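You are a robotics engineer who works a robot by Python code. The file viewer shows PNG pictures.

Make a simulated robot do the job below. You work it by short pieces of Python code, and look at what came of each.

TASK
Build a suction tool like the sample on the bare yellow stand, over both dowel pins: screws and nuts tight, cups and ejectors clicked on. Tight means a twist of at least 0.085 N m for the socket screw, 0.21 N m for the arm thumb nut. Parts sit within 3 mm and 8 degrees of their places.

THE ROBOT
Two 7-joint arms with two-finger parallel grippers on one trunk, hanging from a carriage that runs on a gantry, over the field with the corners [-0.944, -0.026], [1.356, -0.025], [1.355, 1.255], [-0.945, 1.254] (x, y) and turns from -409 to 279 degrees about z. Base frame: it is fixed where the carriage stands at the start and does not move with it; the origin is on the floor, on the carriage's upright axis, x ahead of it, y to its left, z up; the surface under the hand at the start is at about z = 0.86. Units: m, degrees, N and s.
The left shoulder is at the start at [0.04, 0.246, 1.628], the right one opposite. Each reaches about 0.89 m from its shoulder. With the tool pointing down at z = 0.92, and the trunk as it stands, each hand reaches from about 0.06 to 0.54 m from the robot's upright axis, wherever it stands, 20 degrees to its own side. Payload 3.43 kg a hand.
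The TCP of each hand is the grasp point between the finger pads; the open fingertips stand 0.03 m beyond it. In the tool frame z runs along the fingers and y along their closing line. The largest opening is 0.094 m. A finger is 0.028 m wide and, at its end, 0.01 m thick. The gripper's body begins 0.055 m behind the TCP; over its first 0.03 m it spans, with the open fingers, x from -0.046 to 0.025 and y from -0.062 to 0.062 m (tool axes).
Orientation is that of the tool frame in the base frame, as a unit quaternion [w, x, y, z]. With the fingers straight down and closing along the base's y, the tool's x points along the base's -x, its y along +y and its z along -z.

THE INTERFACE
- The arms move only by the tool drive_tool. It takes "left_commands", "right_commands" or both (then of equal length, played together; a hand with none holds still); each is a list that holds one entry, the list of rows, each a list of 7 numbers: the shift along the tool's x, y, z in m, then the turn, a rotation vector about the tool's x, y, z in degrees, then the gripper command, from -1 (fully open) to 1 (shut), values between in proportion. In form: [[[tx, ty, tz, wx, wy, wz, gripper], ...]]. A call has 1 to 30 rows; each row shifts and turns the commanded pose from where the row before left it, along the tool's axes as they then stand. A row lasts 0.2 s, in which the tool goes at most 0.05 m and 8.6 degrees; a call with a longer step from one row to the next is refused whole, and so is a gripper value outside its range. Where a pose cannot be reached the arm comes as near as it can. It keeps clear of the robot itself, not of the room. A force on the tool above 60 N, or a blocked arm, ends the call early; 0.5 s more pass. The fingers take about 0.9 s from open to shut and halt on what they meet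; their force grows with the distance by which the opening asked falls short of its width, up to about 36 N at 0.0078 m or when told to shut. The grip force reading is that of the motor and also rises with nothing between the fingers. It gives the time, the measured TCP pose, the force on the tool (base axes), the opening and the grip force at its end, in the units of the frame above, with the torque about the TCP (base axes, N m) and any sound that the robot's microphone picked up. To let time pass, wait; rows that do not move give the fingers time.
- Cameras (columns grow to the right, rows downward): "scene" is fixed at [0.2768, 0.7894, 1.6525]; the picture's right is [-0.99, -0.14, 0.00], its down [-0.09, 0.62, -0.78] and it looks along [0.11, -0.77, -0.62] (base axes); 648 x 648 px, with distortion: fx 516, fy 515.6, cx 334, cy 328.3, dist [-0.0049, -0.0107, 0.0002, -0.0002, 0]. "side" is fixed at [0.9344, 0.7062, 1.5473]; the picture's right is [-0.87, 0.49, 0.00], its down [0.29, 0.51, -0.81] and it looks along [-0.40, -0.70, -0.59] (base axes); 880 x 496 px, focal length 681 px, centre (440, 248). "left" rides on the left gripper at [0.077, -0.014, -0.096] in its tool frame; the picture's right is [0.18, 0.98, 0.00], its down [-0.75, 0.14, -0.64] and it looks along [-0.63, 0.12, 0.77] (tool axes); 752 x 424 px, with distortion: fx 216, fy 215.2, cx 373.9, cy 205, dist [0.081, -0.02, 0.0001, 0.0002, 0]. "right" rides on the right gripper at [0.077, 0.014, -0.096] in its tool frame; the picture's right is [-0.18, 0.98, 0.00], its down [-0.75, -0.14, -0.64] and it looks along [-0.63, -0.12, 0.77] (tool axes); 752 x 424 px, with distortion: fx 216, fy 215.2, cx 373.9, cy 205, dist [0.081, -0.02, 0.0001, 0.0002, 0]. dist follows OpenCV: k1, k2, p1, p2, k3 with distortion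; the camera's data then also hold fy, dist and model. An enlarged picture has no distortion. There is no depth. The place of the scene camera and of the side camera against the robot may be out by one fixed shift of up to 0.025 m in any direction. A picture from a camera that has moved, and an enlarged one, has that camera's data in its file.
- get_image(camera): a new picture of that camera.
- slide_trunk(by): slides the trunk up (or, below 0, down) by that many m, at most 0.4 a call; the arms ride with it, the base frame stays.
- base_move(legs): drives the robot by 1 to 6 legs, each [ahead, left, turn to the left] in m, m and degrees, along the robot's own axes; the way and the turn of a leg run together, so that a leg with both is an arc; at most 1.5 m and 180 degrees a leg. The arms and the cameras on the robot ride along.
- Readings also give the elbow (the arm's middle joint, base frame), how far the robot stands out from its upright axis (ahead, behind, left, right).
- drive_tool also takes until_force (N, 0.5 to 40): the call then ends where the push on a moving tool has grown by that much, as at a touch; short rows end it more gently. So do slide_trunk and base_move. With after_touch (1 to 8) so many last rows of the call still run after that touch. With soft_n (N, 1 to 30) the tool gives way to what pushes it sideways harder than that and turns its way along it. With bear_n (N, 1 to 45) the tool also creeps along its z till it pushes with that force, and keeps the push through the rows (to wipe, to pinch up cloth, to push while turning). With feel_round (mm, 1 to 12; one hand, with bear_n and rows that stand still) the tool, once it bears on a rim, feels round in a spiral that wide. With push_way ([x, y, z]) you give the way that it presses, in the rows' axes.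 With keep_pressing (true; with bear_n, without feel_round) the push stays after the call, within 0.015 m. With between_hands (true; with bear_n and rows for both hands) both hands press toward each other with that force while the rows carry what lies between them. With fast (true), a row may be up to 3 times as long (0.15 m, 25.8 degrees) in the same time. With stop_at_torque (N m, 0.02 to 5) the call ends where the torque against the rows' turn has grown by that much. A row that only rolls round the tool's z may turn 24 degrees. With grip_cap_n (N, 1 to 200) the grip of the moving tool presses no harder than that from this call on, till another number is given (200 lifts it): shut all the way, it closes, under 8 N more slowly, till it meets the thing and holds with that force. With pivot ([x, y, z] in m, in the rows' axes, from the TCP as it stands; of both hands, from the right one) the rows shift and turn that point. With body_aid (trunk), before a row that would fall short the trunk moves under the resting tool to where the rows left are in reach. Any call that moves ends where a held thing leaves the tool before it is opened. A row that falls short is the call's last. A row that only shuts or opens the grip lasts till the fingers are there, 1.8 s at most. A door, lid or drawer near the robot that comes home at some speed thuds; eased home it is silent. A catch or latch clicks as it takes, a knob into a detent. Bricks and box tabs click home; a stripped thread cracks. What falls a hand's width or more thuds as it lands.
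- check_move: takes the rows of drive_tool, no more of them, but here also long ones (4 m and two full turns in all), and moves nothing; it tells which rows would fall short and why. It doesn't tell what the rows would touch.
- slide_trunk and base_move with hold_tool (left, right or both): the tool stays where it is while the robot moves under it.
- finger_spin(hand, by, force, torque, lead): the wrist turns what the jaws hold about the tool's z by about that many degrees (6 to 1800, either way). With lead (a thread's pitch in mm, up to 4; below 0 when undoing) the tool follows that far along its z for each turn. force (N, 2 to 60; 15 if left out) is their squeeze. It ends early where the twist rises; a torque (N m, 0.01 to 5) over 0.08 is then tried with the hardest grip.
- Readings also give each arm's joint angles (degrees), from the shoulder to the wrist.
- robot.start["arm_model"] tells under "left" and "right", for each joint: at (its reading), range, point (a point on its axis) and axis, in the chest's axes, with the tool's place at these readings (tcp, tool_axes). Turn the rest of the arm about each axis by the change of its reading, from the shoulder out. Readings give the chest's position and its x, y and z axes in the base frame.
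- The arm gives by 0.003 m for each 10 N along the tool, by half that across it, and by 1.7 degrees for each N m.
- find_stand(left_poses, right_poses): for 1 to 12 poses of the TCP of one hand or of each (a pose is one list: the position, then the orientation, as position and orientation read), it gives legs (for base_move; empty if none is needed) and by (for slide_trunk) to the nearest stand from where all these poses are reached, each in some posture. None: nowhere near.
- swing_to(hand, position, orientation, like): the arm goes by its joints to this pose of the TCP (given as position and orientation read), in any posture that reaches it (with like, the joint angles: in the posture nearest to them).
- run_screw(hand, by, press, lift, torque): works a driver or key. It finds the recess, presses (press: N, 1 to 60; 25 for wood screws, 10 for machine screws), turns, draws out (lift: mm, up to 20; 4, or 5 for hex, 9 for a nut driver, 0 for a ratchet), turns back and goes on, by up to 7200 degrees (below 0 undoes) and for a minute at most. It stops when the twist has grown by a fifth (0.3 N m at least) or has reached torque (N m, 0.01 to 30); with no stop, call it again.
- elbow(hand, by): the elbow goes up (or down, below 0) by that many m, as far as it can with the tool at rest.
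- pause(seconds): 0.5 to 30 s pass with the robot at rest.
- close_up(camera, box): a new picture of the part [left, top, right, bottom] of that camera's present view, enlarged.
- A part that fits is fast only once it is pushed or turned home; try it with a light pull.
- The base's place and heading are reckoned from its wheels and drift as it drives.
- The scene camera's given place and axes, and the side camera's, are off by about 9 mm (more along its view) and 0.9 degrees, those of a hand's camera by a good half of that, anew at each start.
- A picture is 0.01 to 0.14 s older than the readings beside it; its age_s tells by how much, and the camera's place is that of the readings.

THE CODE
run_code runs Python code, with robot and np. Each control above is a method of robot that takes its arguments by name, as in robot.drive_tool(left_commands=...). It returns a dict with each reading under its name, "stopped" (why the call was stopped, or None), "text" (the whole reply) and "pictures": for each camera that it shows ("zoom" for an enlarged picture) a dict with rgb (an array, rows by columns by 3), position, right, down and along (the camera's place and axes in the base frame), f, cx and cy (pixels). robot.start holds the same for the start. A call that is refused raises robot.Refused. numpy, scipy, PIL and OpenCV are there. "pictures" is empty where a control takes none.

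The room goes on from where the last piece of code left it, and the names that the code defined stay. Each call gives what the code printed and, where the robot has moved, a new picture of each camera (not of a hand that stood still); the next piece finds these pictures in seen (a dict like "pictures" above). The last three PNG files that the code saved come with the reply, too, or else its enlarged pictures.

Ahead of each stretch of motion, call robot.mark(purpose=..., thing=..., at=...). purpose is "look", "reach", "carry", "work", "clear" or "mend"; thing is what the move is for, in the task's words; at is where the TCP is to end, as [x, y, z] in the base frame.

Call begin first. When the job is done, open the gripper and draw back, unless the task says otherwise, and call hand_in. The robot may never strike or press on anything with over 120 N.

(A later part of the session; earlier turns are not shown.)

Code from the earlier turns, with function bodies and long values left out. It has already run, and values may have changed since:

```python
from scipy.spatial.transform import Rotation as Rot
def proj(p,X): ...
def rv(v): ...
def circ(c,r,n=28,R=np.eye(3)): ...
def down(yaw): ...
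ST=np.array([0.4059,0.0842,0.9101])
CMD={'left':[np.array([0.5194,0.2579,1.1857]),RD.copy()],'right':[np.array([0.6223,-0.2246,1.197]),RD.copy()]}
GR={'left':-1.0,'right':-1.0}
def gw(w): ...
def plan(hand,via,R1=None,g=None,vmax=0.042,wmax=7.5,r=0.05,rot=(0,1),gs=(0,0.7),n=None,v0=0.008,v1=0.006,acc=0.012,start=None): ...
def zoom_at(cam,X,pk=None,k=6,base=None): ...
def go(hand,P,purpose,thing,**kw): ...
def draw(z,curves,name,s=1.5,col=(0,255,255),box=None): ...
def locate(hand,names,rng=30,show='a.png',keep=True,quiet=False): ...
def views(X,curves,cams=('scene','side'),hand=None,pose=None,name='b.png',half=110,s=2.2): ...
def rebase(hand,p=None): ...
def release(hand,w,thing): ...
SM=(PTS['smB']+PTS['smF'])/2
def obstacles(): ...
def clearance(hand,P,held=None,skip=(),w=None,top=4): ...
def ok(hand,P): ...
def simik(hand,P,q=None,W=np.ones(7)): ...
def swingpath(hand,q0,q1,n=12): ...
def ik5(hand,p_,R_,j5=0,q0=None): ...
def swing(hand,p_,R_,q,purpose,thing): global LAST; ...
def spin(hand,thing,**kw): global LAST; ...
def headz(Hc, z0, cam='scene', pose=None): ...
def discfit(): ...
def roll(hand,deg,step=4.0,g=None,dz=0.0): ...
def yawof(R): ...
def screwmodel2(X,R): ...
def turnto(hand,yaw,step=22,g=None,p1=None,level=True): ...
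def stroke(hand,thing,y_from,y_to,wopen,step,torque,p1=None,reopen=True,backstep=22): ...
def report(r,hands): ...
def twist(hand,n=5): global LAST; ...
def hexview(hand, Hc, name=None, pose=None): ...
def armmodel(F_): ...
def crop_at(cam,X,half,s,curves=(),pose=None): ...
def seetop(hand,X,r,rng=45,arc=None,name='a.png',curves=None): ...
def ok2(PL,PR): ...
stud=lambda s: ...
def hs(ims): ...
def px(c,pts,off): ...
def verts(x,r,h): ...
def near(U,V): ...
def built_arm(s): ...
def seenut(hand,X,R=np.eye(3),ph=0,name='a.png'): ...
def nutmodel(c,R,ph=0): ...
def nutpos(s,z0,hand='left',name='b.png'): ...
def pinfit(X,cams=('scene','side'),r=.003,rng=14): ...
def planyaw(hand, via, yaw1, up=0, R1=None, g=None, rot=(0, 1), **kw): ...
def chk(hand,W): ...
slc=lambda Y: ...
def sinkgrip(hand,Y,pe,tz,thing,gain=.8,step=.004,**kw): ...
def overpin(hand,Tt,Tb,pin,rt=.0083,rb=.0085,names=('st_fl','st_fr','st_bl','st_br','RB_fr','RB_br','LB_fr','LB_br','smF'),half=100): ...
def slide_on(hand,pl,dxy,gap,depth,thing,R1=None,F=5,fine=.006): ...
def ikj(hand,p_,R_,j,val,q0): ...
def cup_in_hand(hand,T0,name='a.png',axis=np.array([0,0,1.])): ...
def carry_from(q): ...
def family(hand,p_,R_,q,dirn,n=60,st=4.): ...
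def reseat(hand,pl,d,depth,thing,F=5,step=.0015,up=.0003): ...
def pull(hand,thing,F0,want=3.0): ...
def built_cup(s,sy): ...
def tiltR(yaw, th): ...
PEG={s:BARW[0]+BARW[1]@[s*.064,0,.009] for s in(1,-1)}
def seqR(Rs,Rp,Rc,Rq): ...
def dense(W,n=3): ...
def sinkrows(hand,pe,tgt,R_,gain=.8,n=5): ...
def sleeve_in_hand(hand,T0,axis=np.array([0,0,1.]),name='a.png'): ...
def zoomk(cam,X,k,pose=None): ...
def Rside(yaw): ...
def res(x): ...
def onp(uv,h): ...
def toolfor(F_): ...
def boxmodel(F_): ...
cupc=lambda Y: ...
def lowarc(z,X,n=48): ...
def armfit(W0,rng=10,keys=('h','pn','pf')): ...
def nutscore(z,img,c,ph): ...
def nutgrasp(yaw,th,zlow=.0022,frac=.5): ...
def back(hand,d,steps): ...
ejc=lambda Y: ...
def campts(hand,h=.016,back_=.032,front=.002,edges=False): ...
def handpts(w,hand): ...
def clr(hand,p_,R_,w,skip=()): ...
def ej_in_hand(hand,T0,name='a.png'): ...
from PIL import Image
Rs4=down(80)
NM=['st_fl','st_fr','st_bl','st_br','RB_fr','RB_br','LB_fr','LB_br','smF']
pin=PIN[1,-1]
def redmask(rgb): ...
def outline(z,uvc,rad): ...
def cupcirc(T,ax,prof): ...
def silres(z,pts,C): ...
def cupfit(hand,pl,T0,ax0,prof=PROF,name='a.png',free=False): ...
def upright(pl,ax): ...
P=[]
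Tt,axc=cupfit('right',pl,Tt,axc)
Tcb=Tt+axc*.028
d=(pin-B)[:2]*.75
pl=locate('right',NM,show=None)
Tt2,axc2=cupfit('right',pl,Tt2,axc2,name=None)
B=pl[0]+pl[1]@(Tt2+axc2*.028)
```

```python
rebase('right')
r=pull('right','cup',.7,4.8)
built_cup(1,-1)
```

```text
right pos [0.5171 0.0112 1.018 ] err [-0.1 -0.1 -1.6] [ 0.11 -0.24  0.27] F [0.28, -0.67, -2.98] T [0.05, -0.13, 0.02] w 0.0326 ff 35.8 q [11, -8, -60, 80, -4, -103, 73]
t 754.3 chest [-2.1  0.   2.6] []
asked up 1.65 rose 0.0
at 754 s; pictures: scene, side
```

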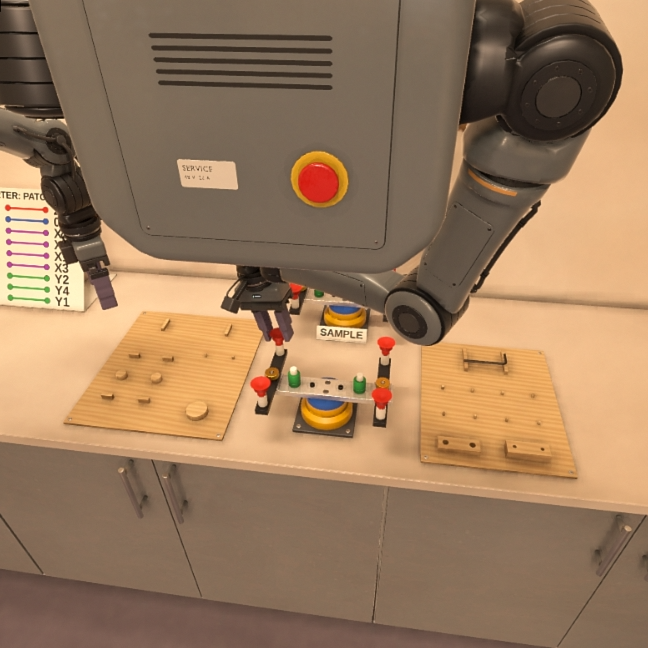

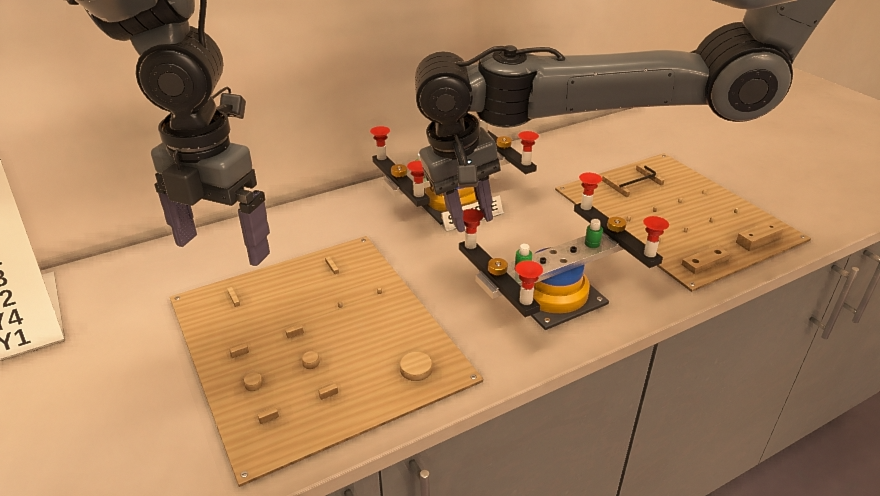

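```python
release('right',.056,'cup')
print(SM,ST)
def tile(c,X,half_mm=38,n=400):
    z=zoom_at(c,X); uv=proj(z,X); sc=z['f']/np.linalg.norm(X-z['position'])/1000; h=half_mm*sc
    t=draw(z,[],None,s=n/2/h,box=(uv[0]-h,uv[1]-h,uv[0]+h,uv[1]+h)); return np.array(Image.fromarray(t).resize((n,n)))
O=obstacles()
pts=[PEG[1]+[0,0,.008],PEG[-1]+[0,0,.008],O['smej1'][1]-[0,0,.022],O['smej-1'][1]-[0,0,.022]]
print(pts)
Image.fromarray(np.vstack([np.hstack([tile(c,X) for X in pts]) for c in('scene','side')])).save('a.png')
```

```text
right pos [0.5182 0.0108 1.0191] err [ 1.  -0.5 -0.6] [ 0.11 -0.24  0.27] F [0.56, -0.48, -1.99] T [-0.01, -0.01, 0.01] w 0.0568 ff 0.1 q [11, -8, -60, 80, -4, -103, 73]
t 755.1 chest [-2.1  0.   2.7] []
[ 0.40642878 -0.22640259  0.93336393] [0.40616888 0.08364194 0.90935739]
[array([0.46936775, 0.08304675, 0.9500536 ]), array([0.34136787, 0.08314331, 0.94990864]), array([ 0.47042878, -0.22640259,  0.93186393]), array([ 0.34242878, -0.22640259,  0.93186393])]
at 755 s; pictures: scene, right, side, a.png
```

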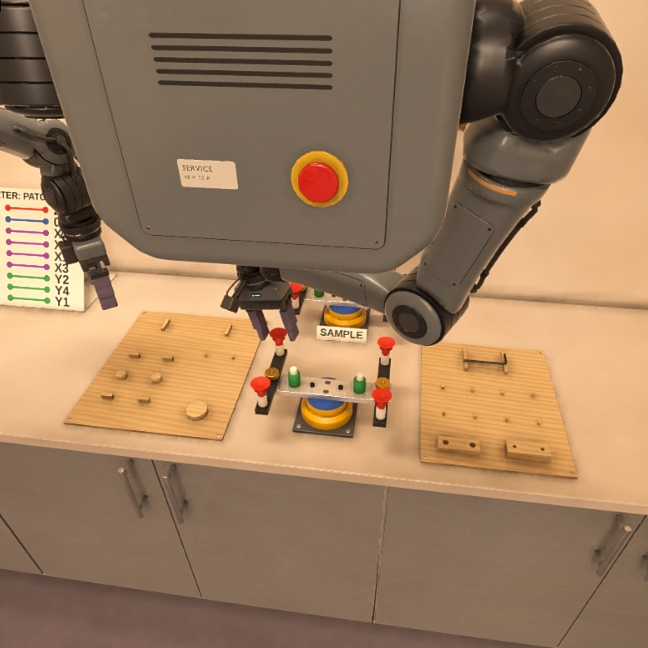

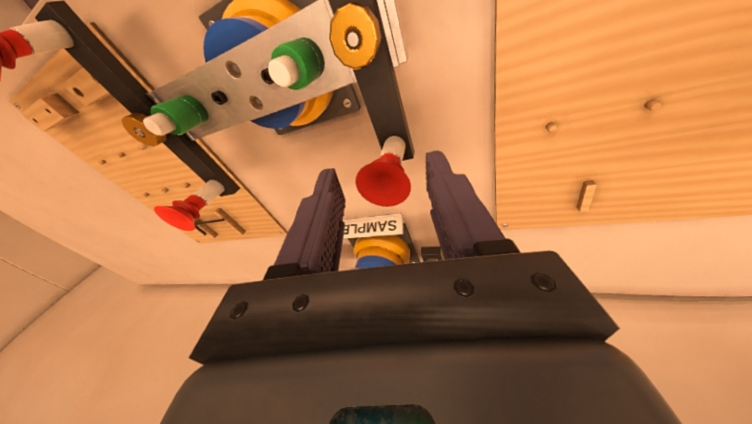

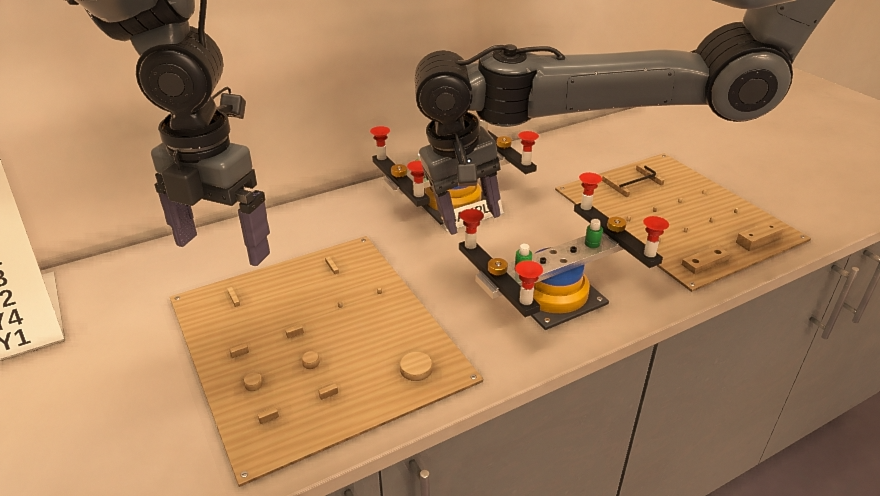

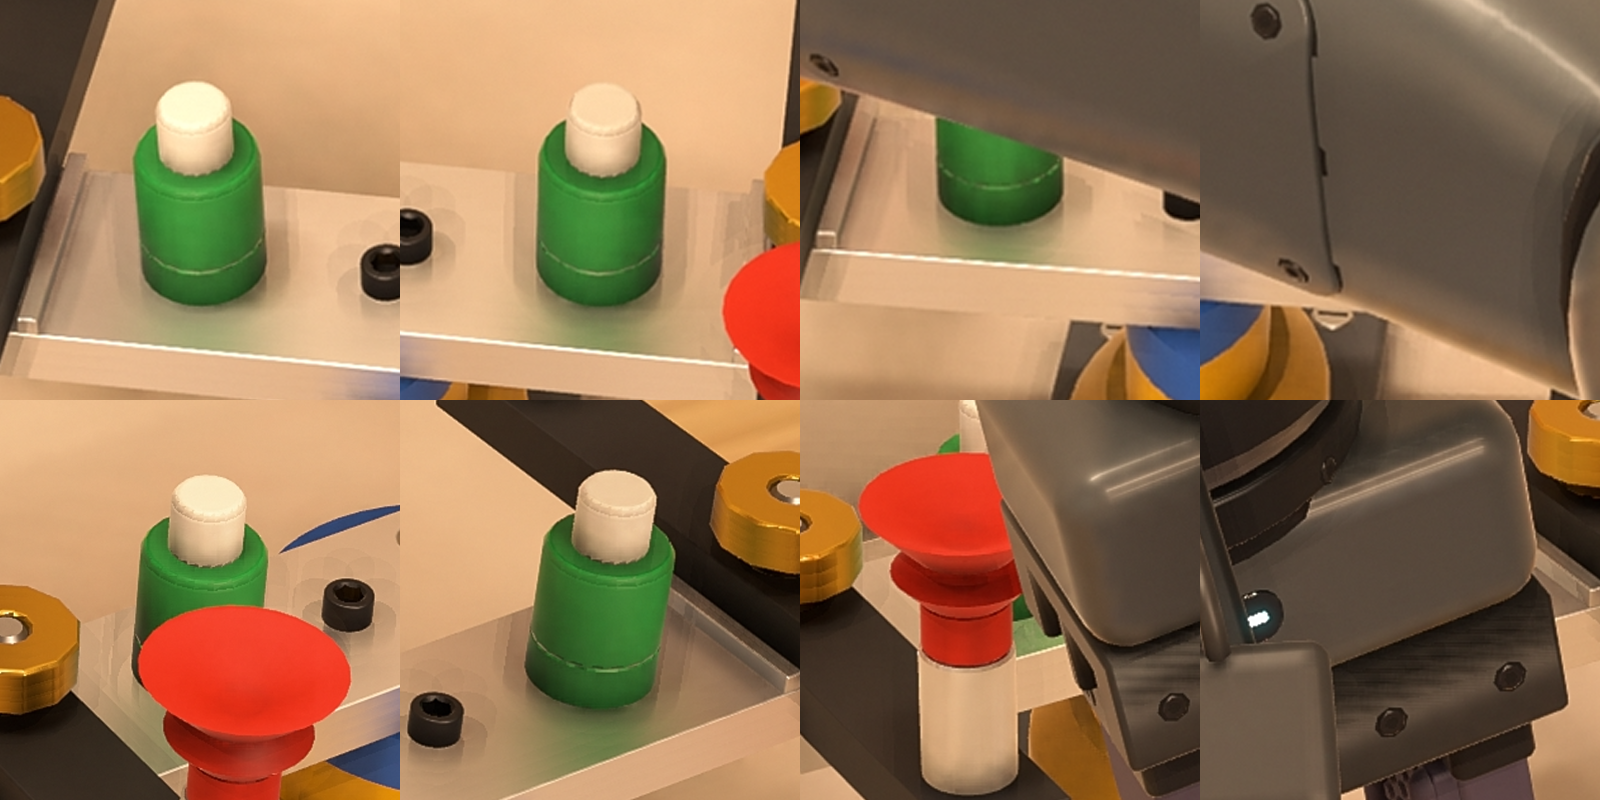

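```python
rebase('right'); p,R=CMD['right']; g=GR['right']; ax=R[:,2]
P=[(p-ax*s+[0,0,s*.3],R,g) for s in(.005,.014,.026)]
q=P[-1][0]
P=P+plan('right',[q+[0,0,.045],np.r_[.30,.02,1.12],np.r_[.10,.04,1.12]],down(70),g=-1,gs=(.1,.8),rot=(.05,.8),start=(q,R),v0=.015,r=.04)
c=clearance('right',P,top=4)
if c>.003 and ok('right',P): go('right',P,'clear','suction tool')
O=obstacles()
pts=[PEG[1]+[0,0,.008],PEG[-1]+[0,0,.008],SM+[.064,0,.0167],SM+[-.064,0,.0167]]
Image.fromarray(np.vstack([np.hstack([tile(c,X) for X in pts]) for c in('scene','side')])).save('a.png')
M=np.r_[ST[:2],SM[2]]
Image.fromarray(np.hstack([tile('side',X+[0,0,.005],165,800) for X in(M,SM)])).save('b.png')
Image.fromarray(np.hstack([tile('scene',X+[0,0,.005],165,800) for X in(M,SM)])).save('c.png')
```

```text
16 rows; clearance mm: [('mycup1-1', np.float64(8.0), 0), ('mycupb1-1', np.float64(12.5), 0), ('apin1-1', np.float64(22.5), 0), ('sl1-1', np.float64(24.1), 0)]
16 right hand would fall short: row 3, 14, 15, 16 (row 3: the arm would meet the robot's body; short by 0.008 m and 0.0 degrees; another posture of the arm reaches the last pose; with body_aid the robot
at 755 s; pictures: scene, side, a.png, b.png, c.png
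```

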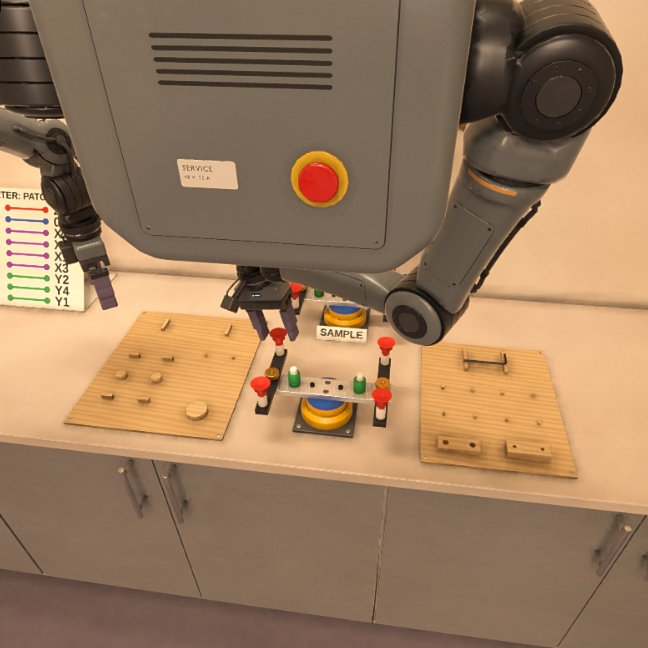

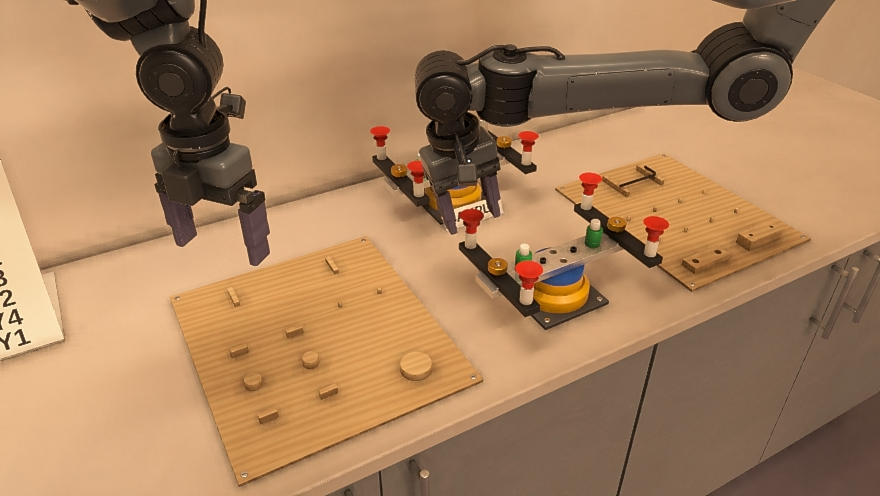

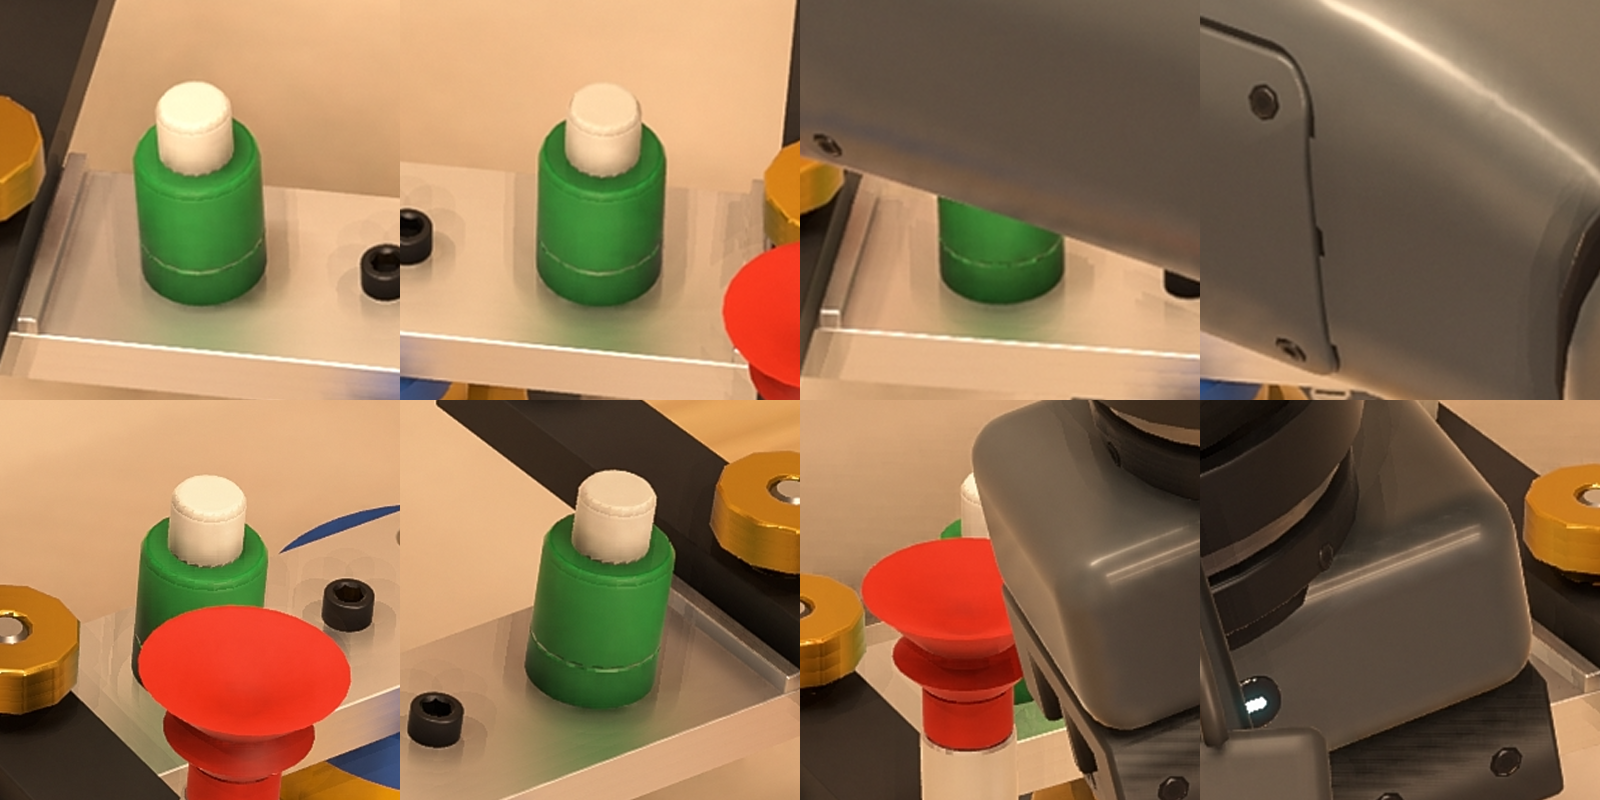

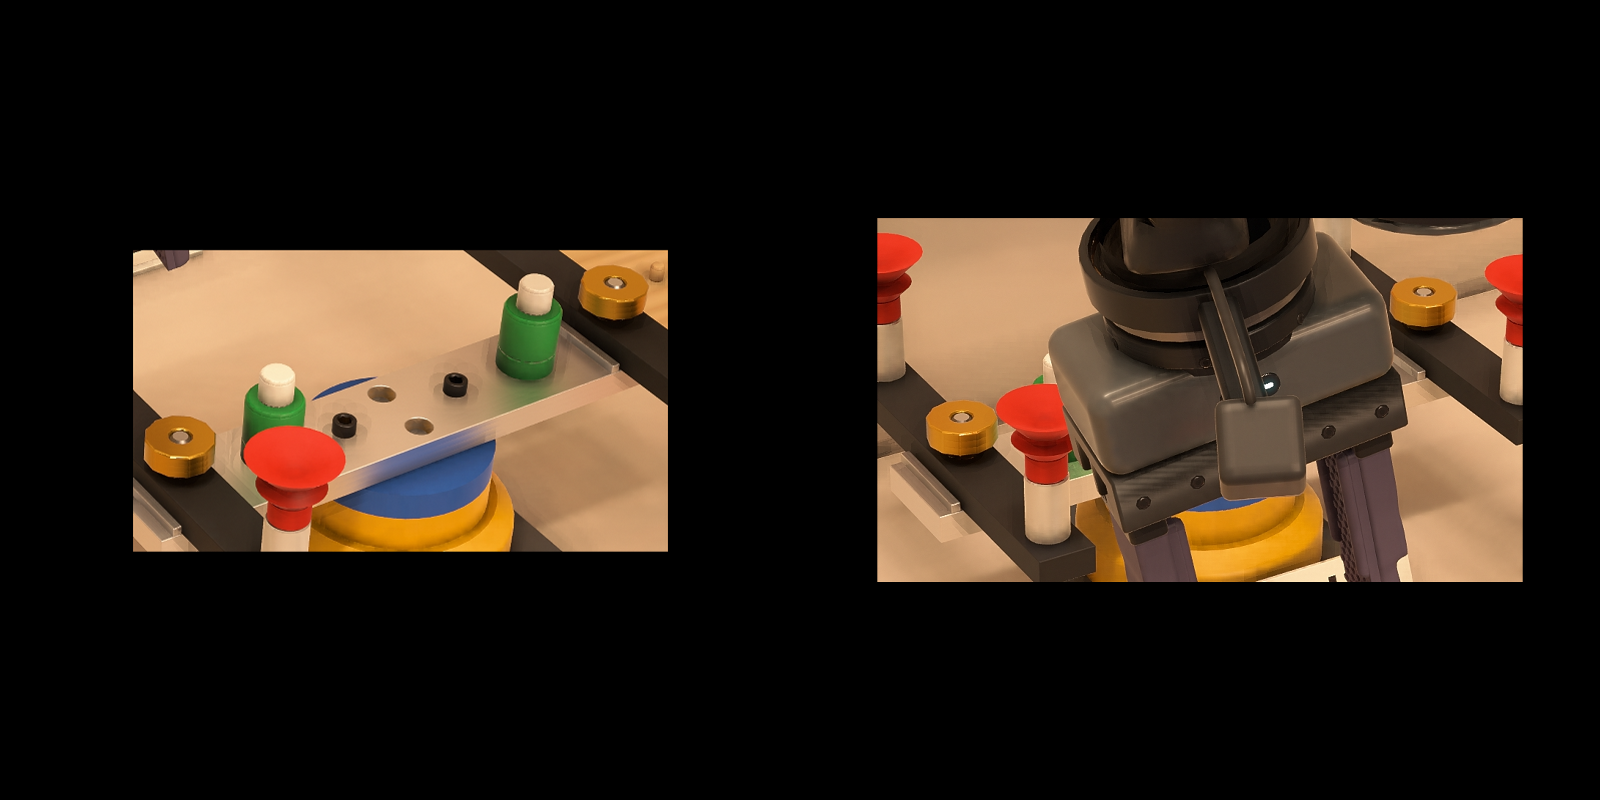

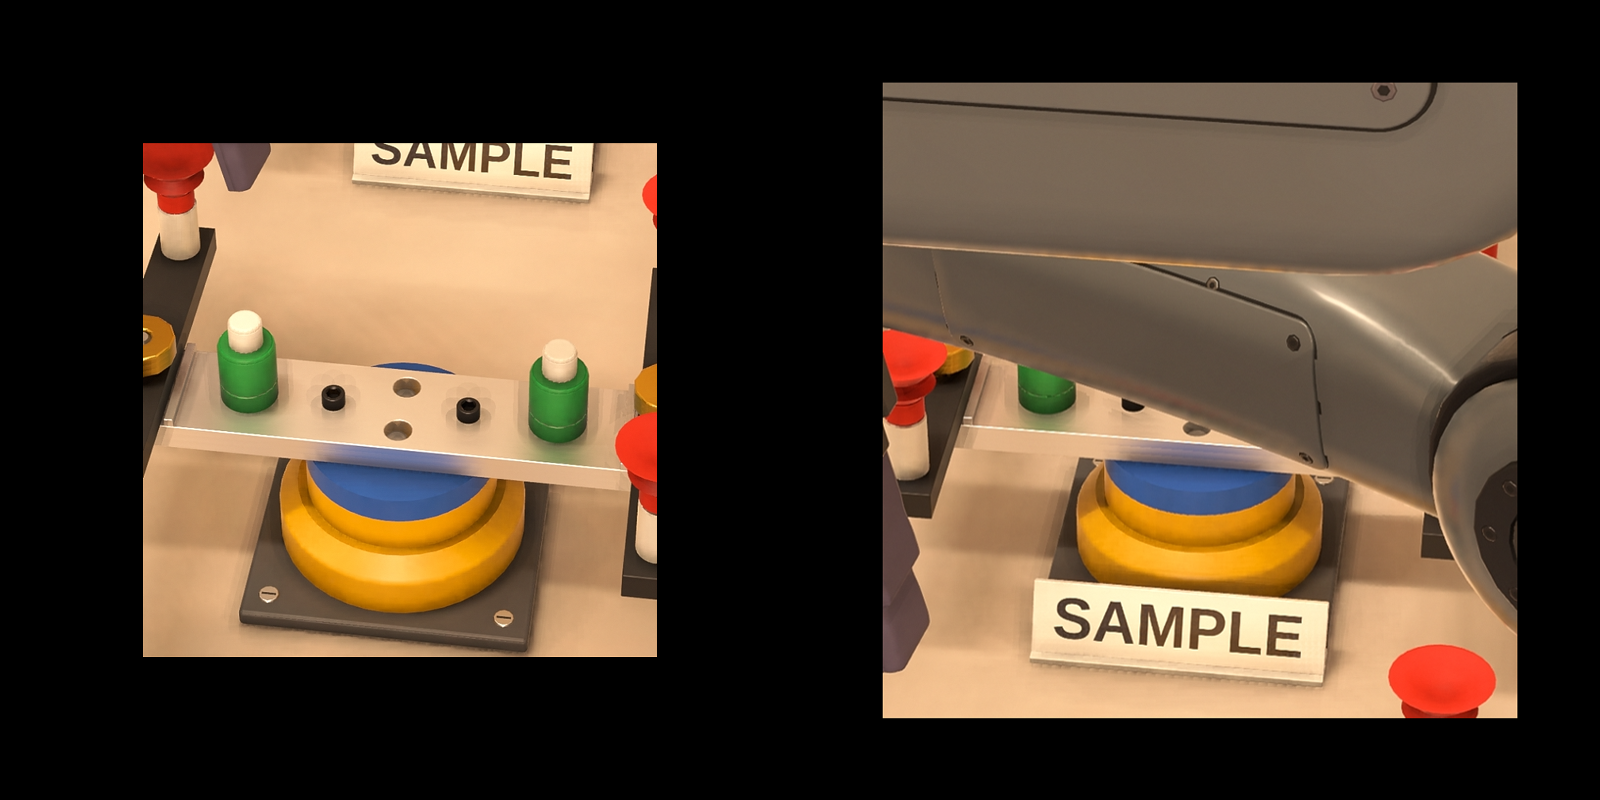

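```python
p,R=CMD['right']; g=GR['right']; wv=Rot.from_matrix(Rs4@R.T).as_rotvec()
P=[(p+[-.001*a,0,s],rv(wv*a)@R,g) for s,a in((.005,.15),(.014,.45),(.027,.8))]
q,Rq=P[-1][0],P[-1][1]
P=P+plan('right',[q+[-.003,0,.032],np.r_[.30,-.005,1.08],np.r_[.07,-.01,1.08]],Rs4,g=-1,gs=(.1,.8),rot=(0,.1),start=(q,Rq),v0=.015,r=.03)
c=clearance('right',P,top=4)
okk=ok('right',P); print(simik('right',P).round(0)[::3])
```

```text
17 rows; clearance mm: [('mycup1-1', np.float64(8.0), 0), ('mycupb1-1', np.float64(13.0), 0), ('apin1-1', np.float64(23.0), 0), ('sl1-1', np.float64(24.5), 0)]
17 right hand would fall short: row 14, 15, 16, 17 (row 14: the arm would meet the robot's body; short by 0.02 m and 0.0 degrees; another posture of the arm reaches the last pose; with body_aid the robot
[[  10.   -8.  -60.   81.   -4. -103.   73.]
 [   4.   -6.  -53.   94.   -5. -103.   68.]
 [  -5.    2.  -41.  110.   -7. -105.   57.]
 [ -15.    4.  -22.  120.   -7. -104.   39.]
 [ -20.   -2.    1.  124.   -6. -103.   15.]
 [ -16.   -7.   19.  122.   -5. -104.   -5.]]
at 755 s; pictures: scene, side
```

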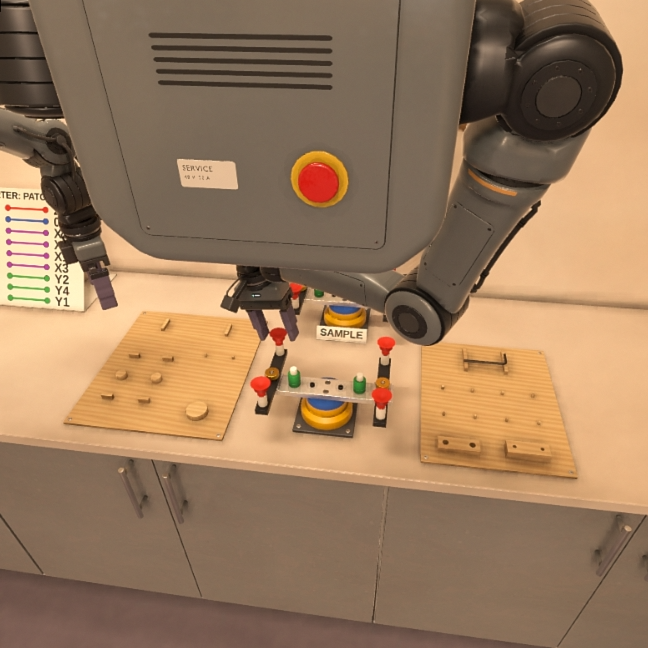

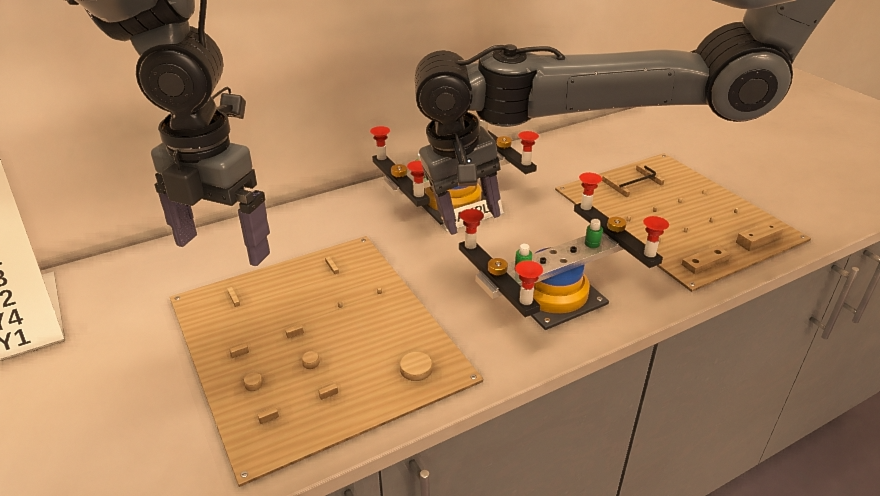

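```python
P0=P[:3]; good=None
for end in([.10,-.07,1.04],[.13,-.05,1.06],[.15,-.03,1.07]):
    Pn=P0+plan('right',[q+[-.003,0,.032],np.r_[.28,-.03,1.075],np.array(end)],Rs4,g=-1,gs=(.1,.8),rot=(0,.1),start=(q,Rq),v0=.015,r=.03)
    c=clearance('right',Pn,top=6,skip=('mycupb1-1','apin1-1','sl1-1'))
    if ok('right',Pn) and c>.003: good=Pn; break
if good:
    go('right',good,'clear','suction tool')
    pts=[PEG[1]+[0,0,.008],PEG[-1]+[0,0,.008],SM+[.064,0,.0167],SM+[-.064,0,.0167]]
    Image.fromarray(np.vstack([np.hstack([tile(c,X) for X in pts]) for c in('scene','side')])).save('a.png')
    a=robot.close_up(camera='side',box=[360,90,690,335]); Image.fromarray(a['pictures']['zoom']['rgb']).resize((1320,int(1320*a['pictures']['zoom']['rgb'].shape[0]/a['pictures']['zoom']['rgb'].shape[1]))).save('b.png')
    a=robot.close_up(camera='scene',box=[235,262,415,442]); Image.fromarray(a['pictures']['zoom']['rgb']).resize((1000,1000)).save('c.png')
```

```text
16 rows; clearance mm: [('mycup1-1', np.float64(8.0), 0), ('myarm1', np.float64(43.7), 0), ('mycup-1-1', np.float64(46.0), 8), ('ejt1', np.float64(51.9), 0), ('ej1', np.float64(54.8), 0), ('mycupb-1-1', np.float64(55.5), 8)]
16 every row is in reach
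right pos [ 0.1009 -0.0709  1.0414] err [ 0.9 -0.9  1.4] [ 0.05 -0.41  0.42] F [-0.2, 0.0, -0.2] T [0.0, 0.01, -0.02] w 0.0914 ff 0.1 q [-8, -4, 14, 108, -7, -99, 2]
t 758.8 chest [-2.   0.   2.7] []
at 759 s; pictures: scene, right, side, a.png, b.png, c.png
```

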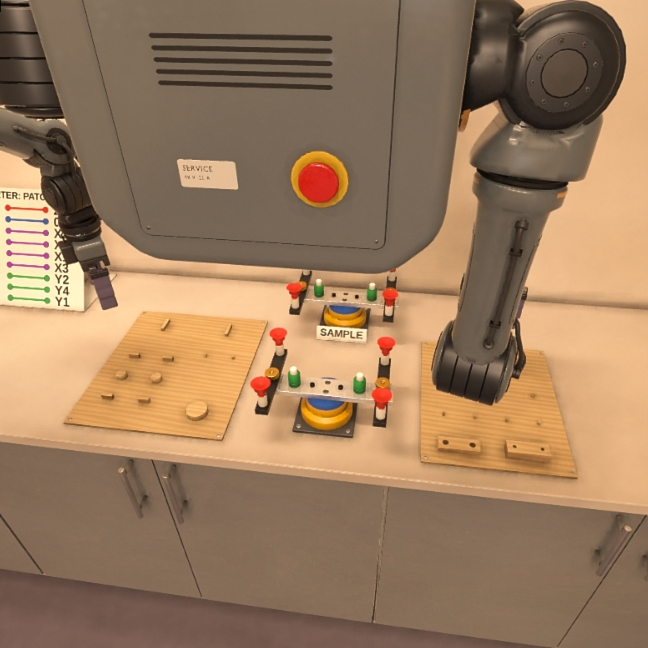

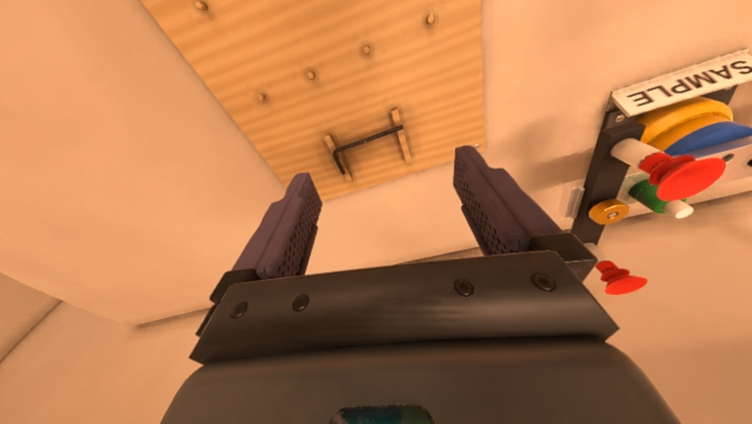

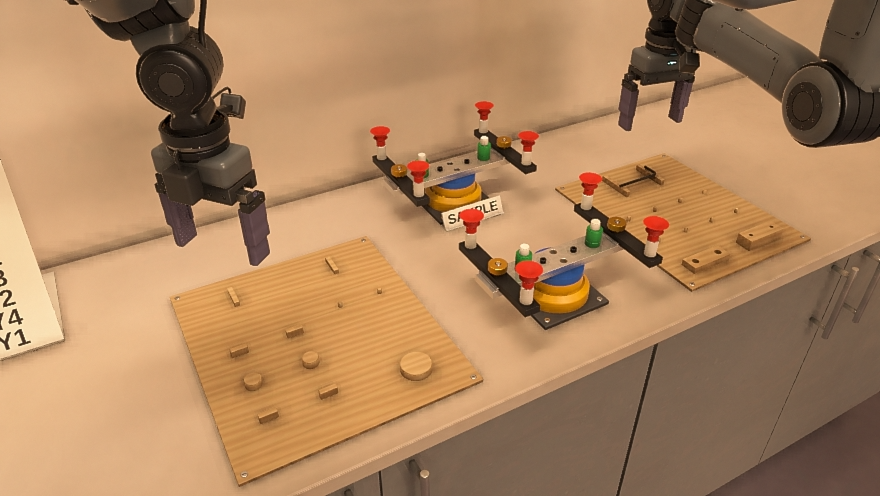

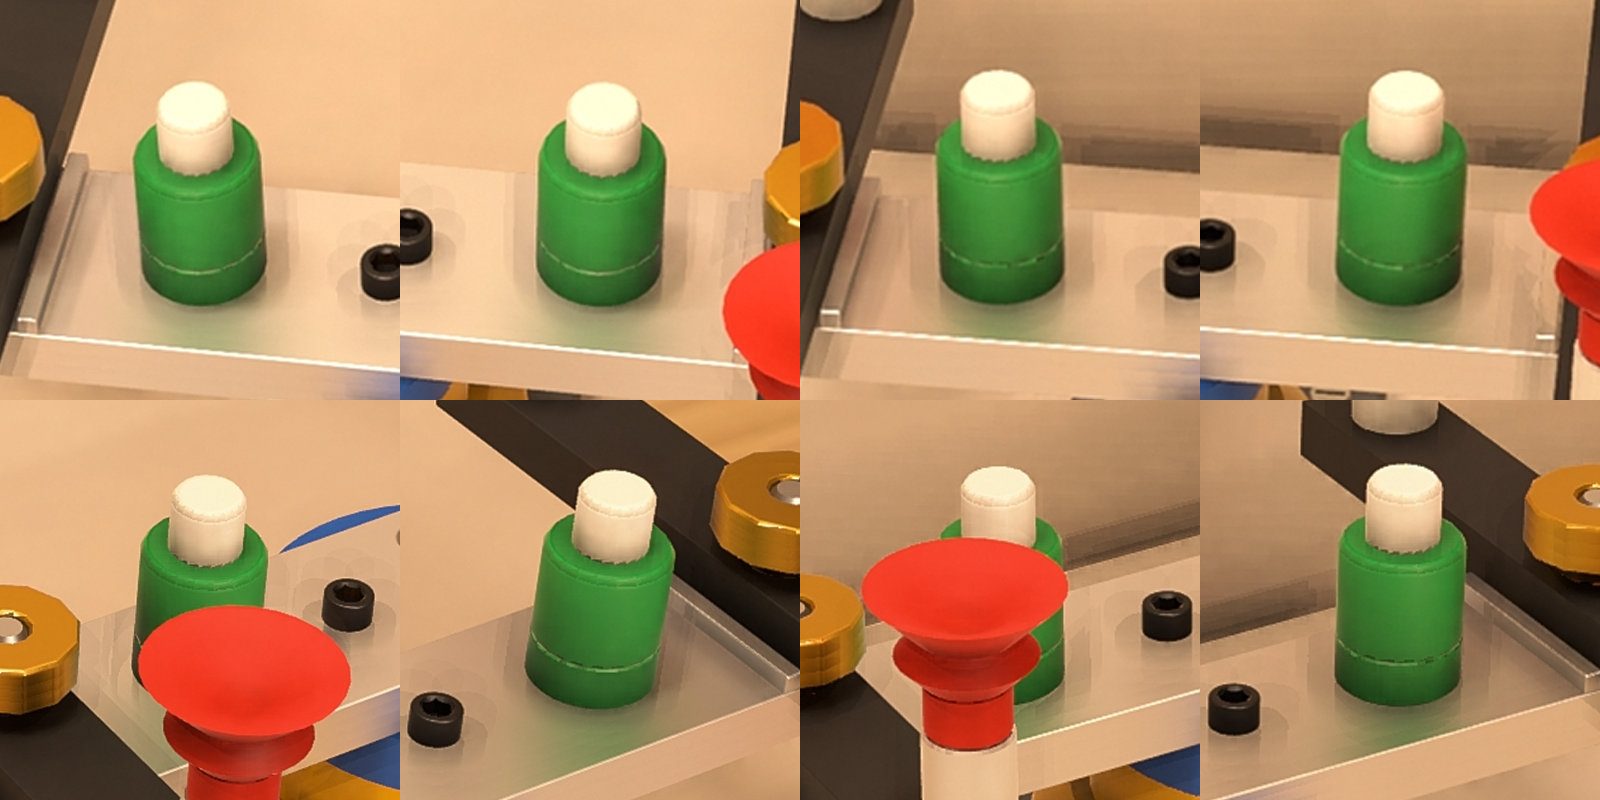

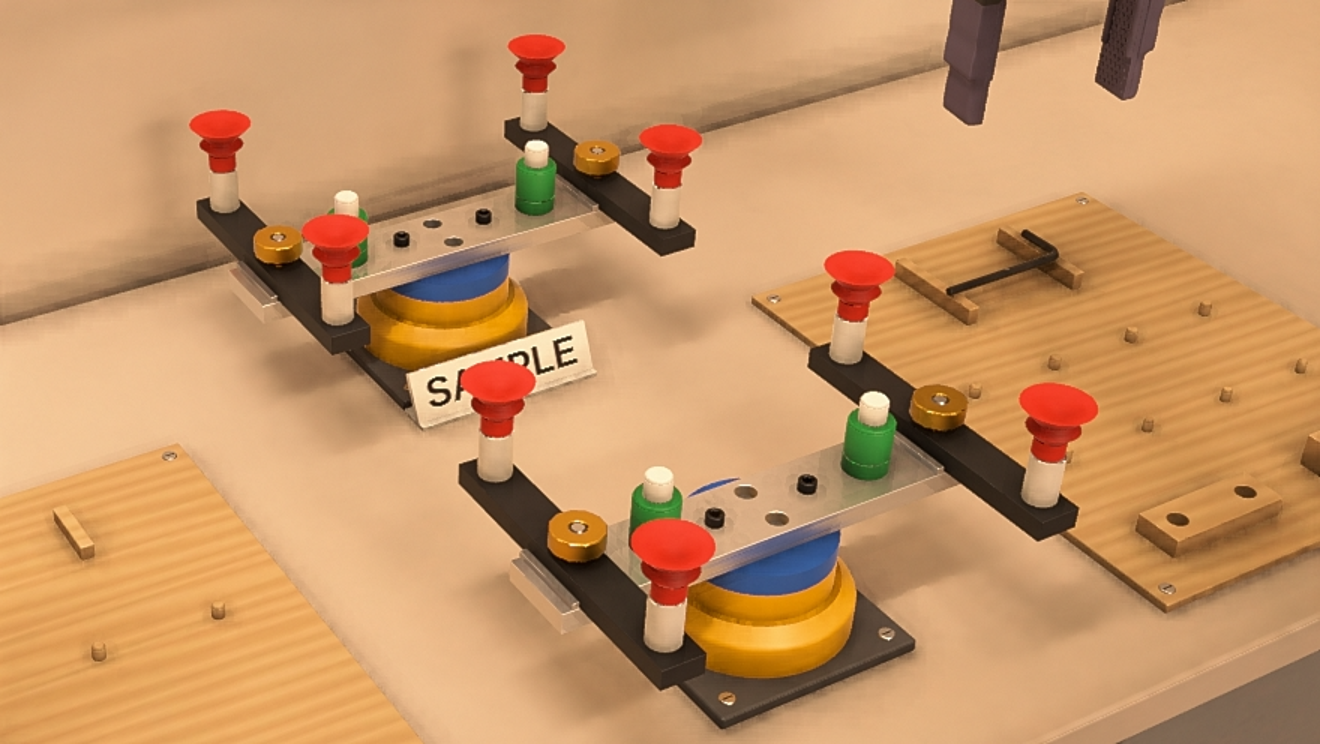

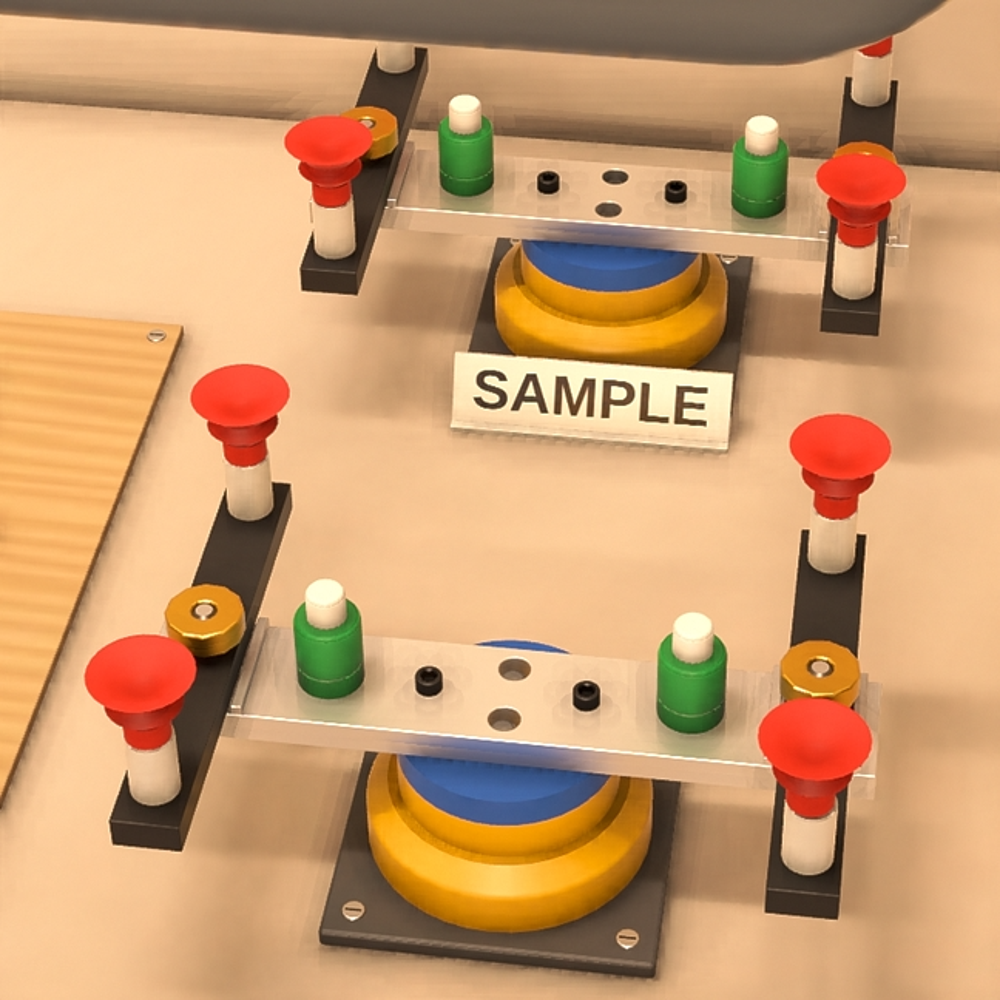

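```python
M=np.r_[(PEG[1]+PEG[-1])[:2]/2,SM[2]]; print('my centre',M,'stand',ST)
items=[('cup',np.array([sx*.1085,sy*.072,.0665]),.018) for sx in(1,-1) for sy in(1,-1)]+[('ej',np.array([sx*.064,0,.041]),.0068) for sx in(1,-1)]+[('nut',np.array([sx*.1085,0,.027]),.0145) for sx in(1,-1)]
def tile2(c,X,curves,half_mm=27,n=200):
    z=zoom_at(c,X); uv=proj(z,X); sc=z['f']/np.linalg.norm(X-z['position'])/1000; h=half_mm*sc
    t=draw(z,curves,None,s=n/2/h,box=(uv[0]-h,uv[1]-h,uv[0]+h,uv[1]+h)); return np.array(Image.fromarray(t).resize((n,n)))
rowsI=[]
for C0,c in((M,'side'),(M,'scene'),(SM,'side'),(SM,'scene')):
    rowsI.append(np.hstack([tile2(c,C0+o-[0,0,.008],[circ(C0+o,r_,24)]+([circ(C0+o-[0,0,.028],.0075,12)] if k=='cup' else [])) for k,o,r_ in items]))
Image.fromarray(np.vstack(rowsI)).save('a.png')
```

```text
my centre [0.40536781 0.08309503 0.93336393] stand [0.40616888 0.08364194 0.90935739]
at 759 s; pictures: a.png
```

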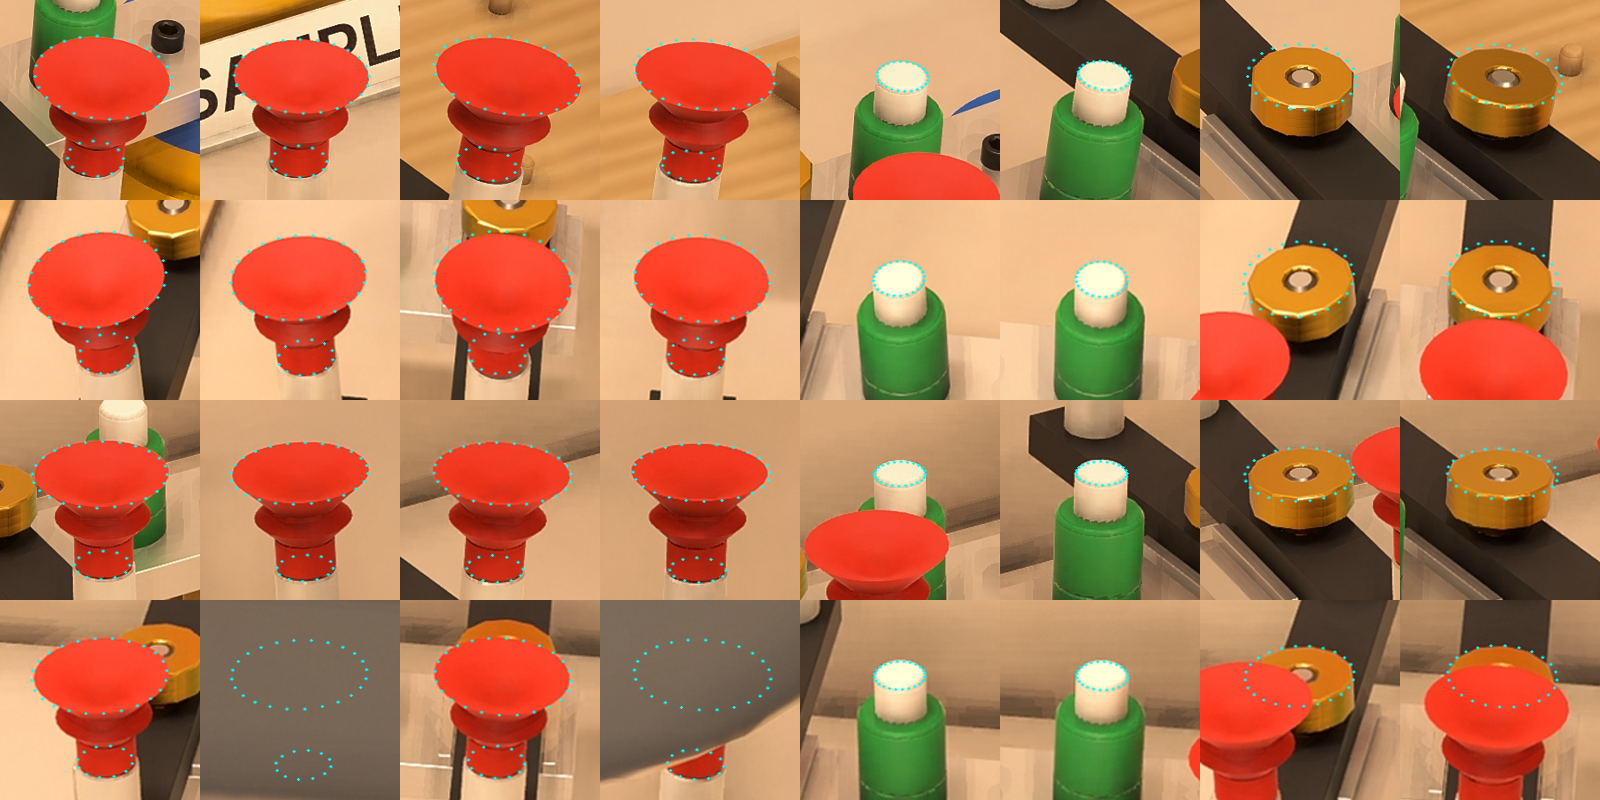

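Request:
hand_in()

```text
Handed in.
```

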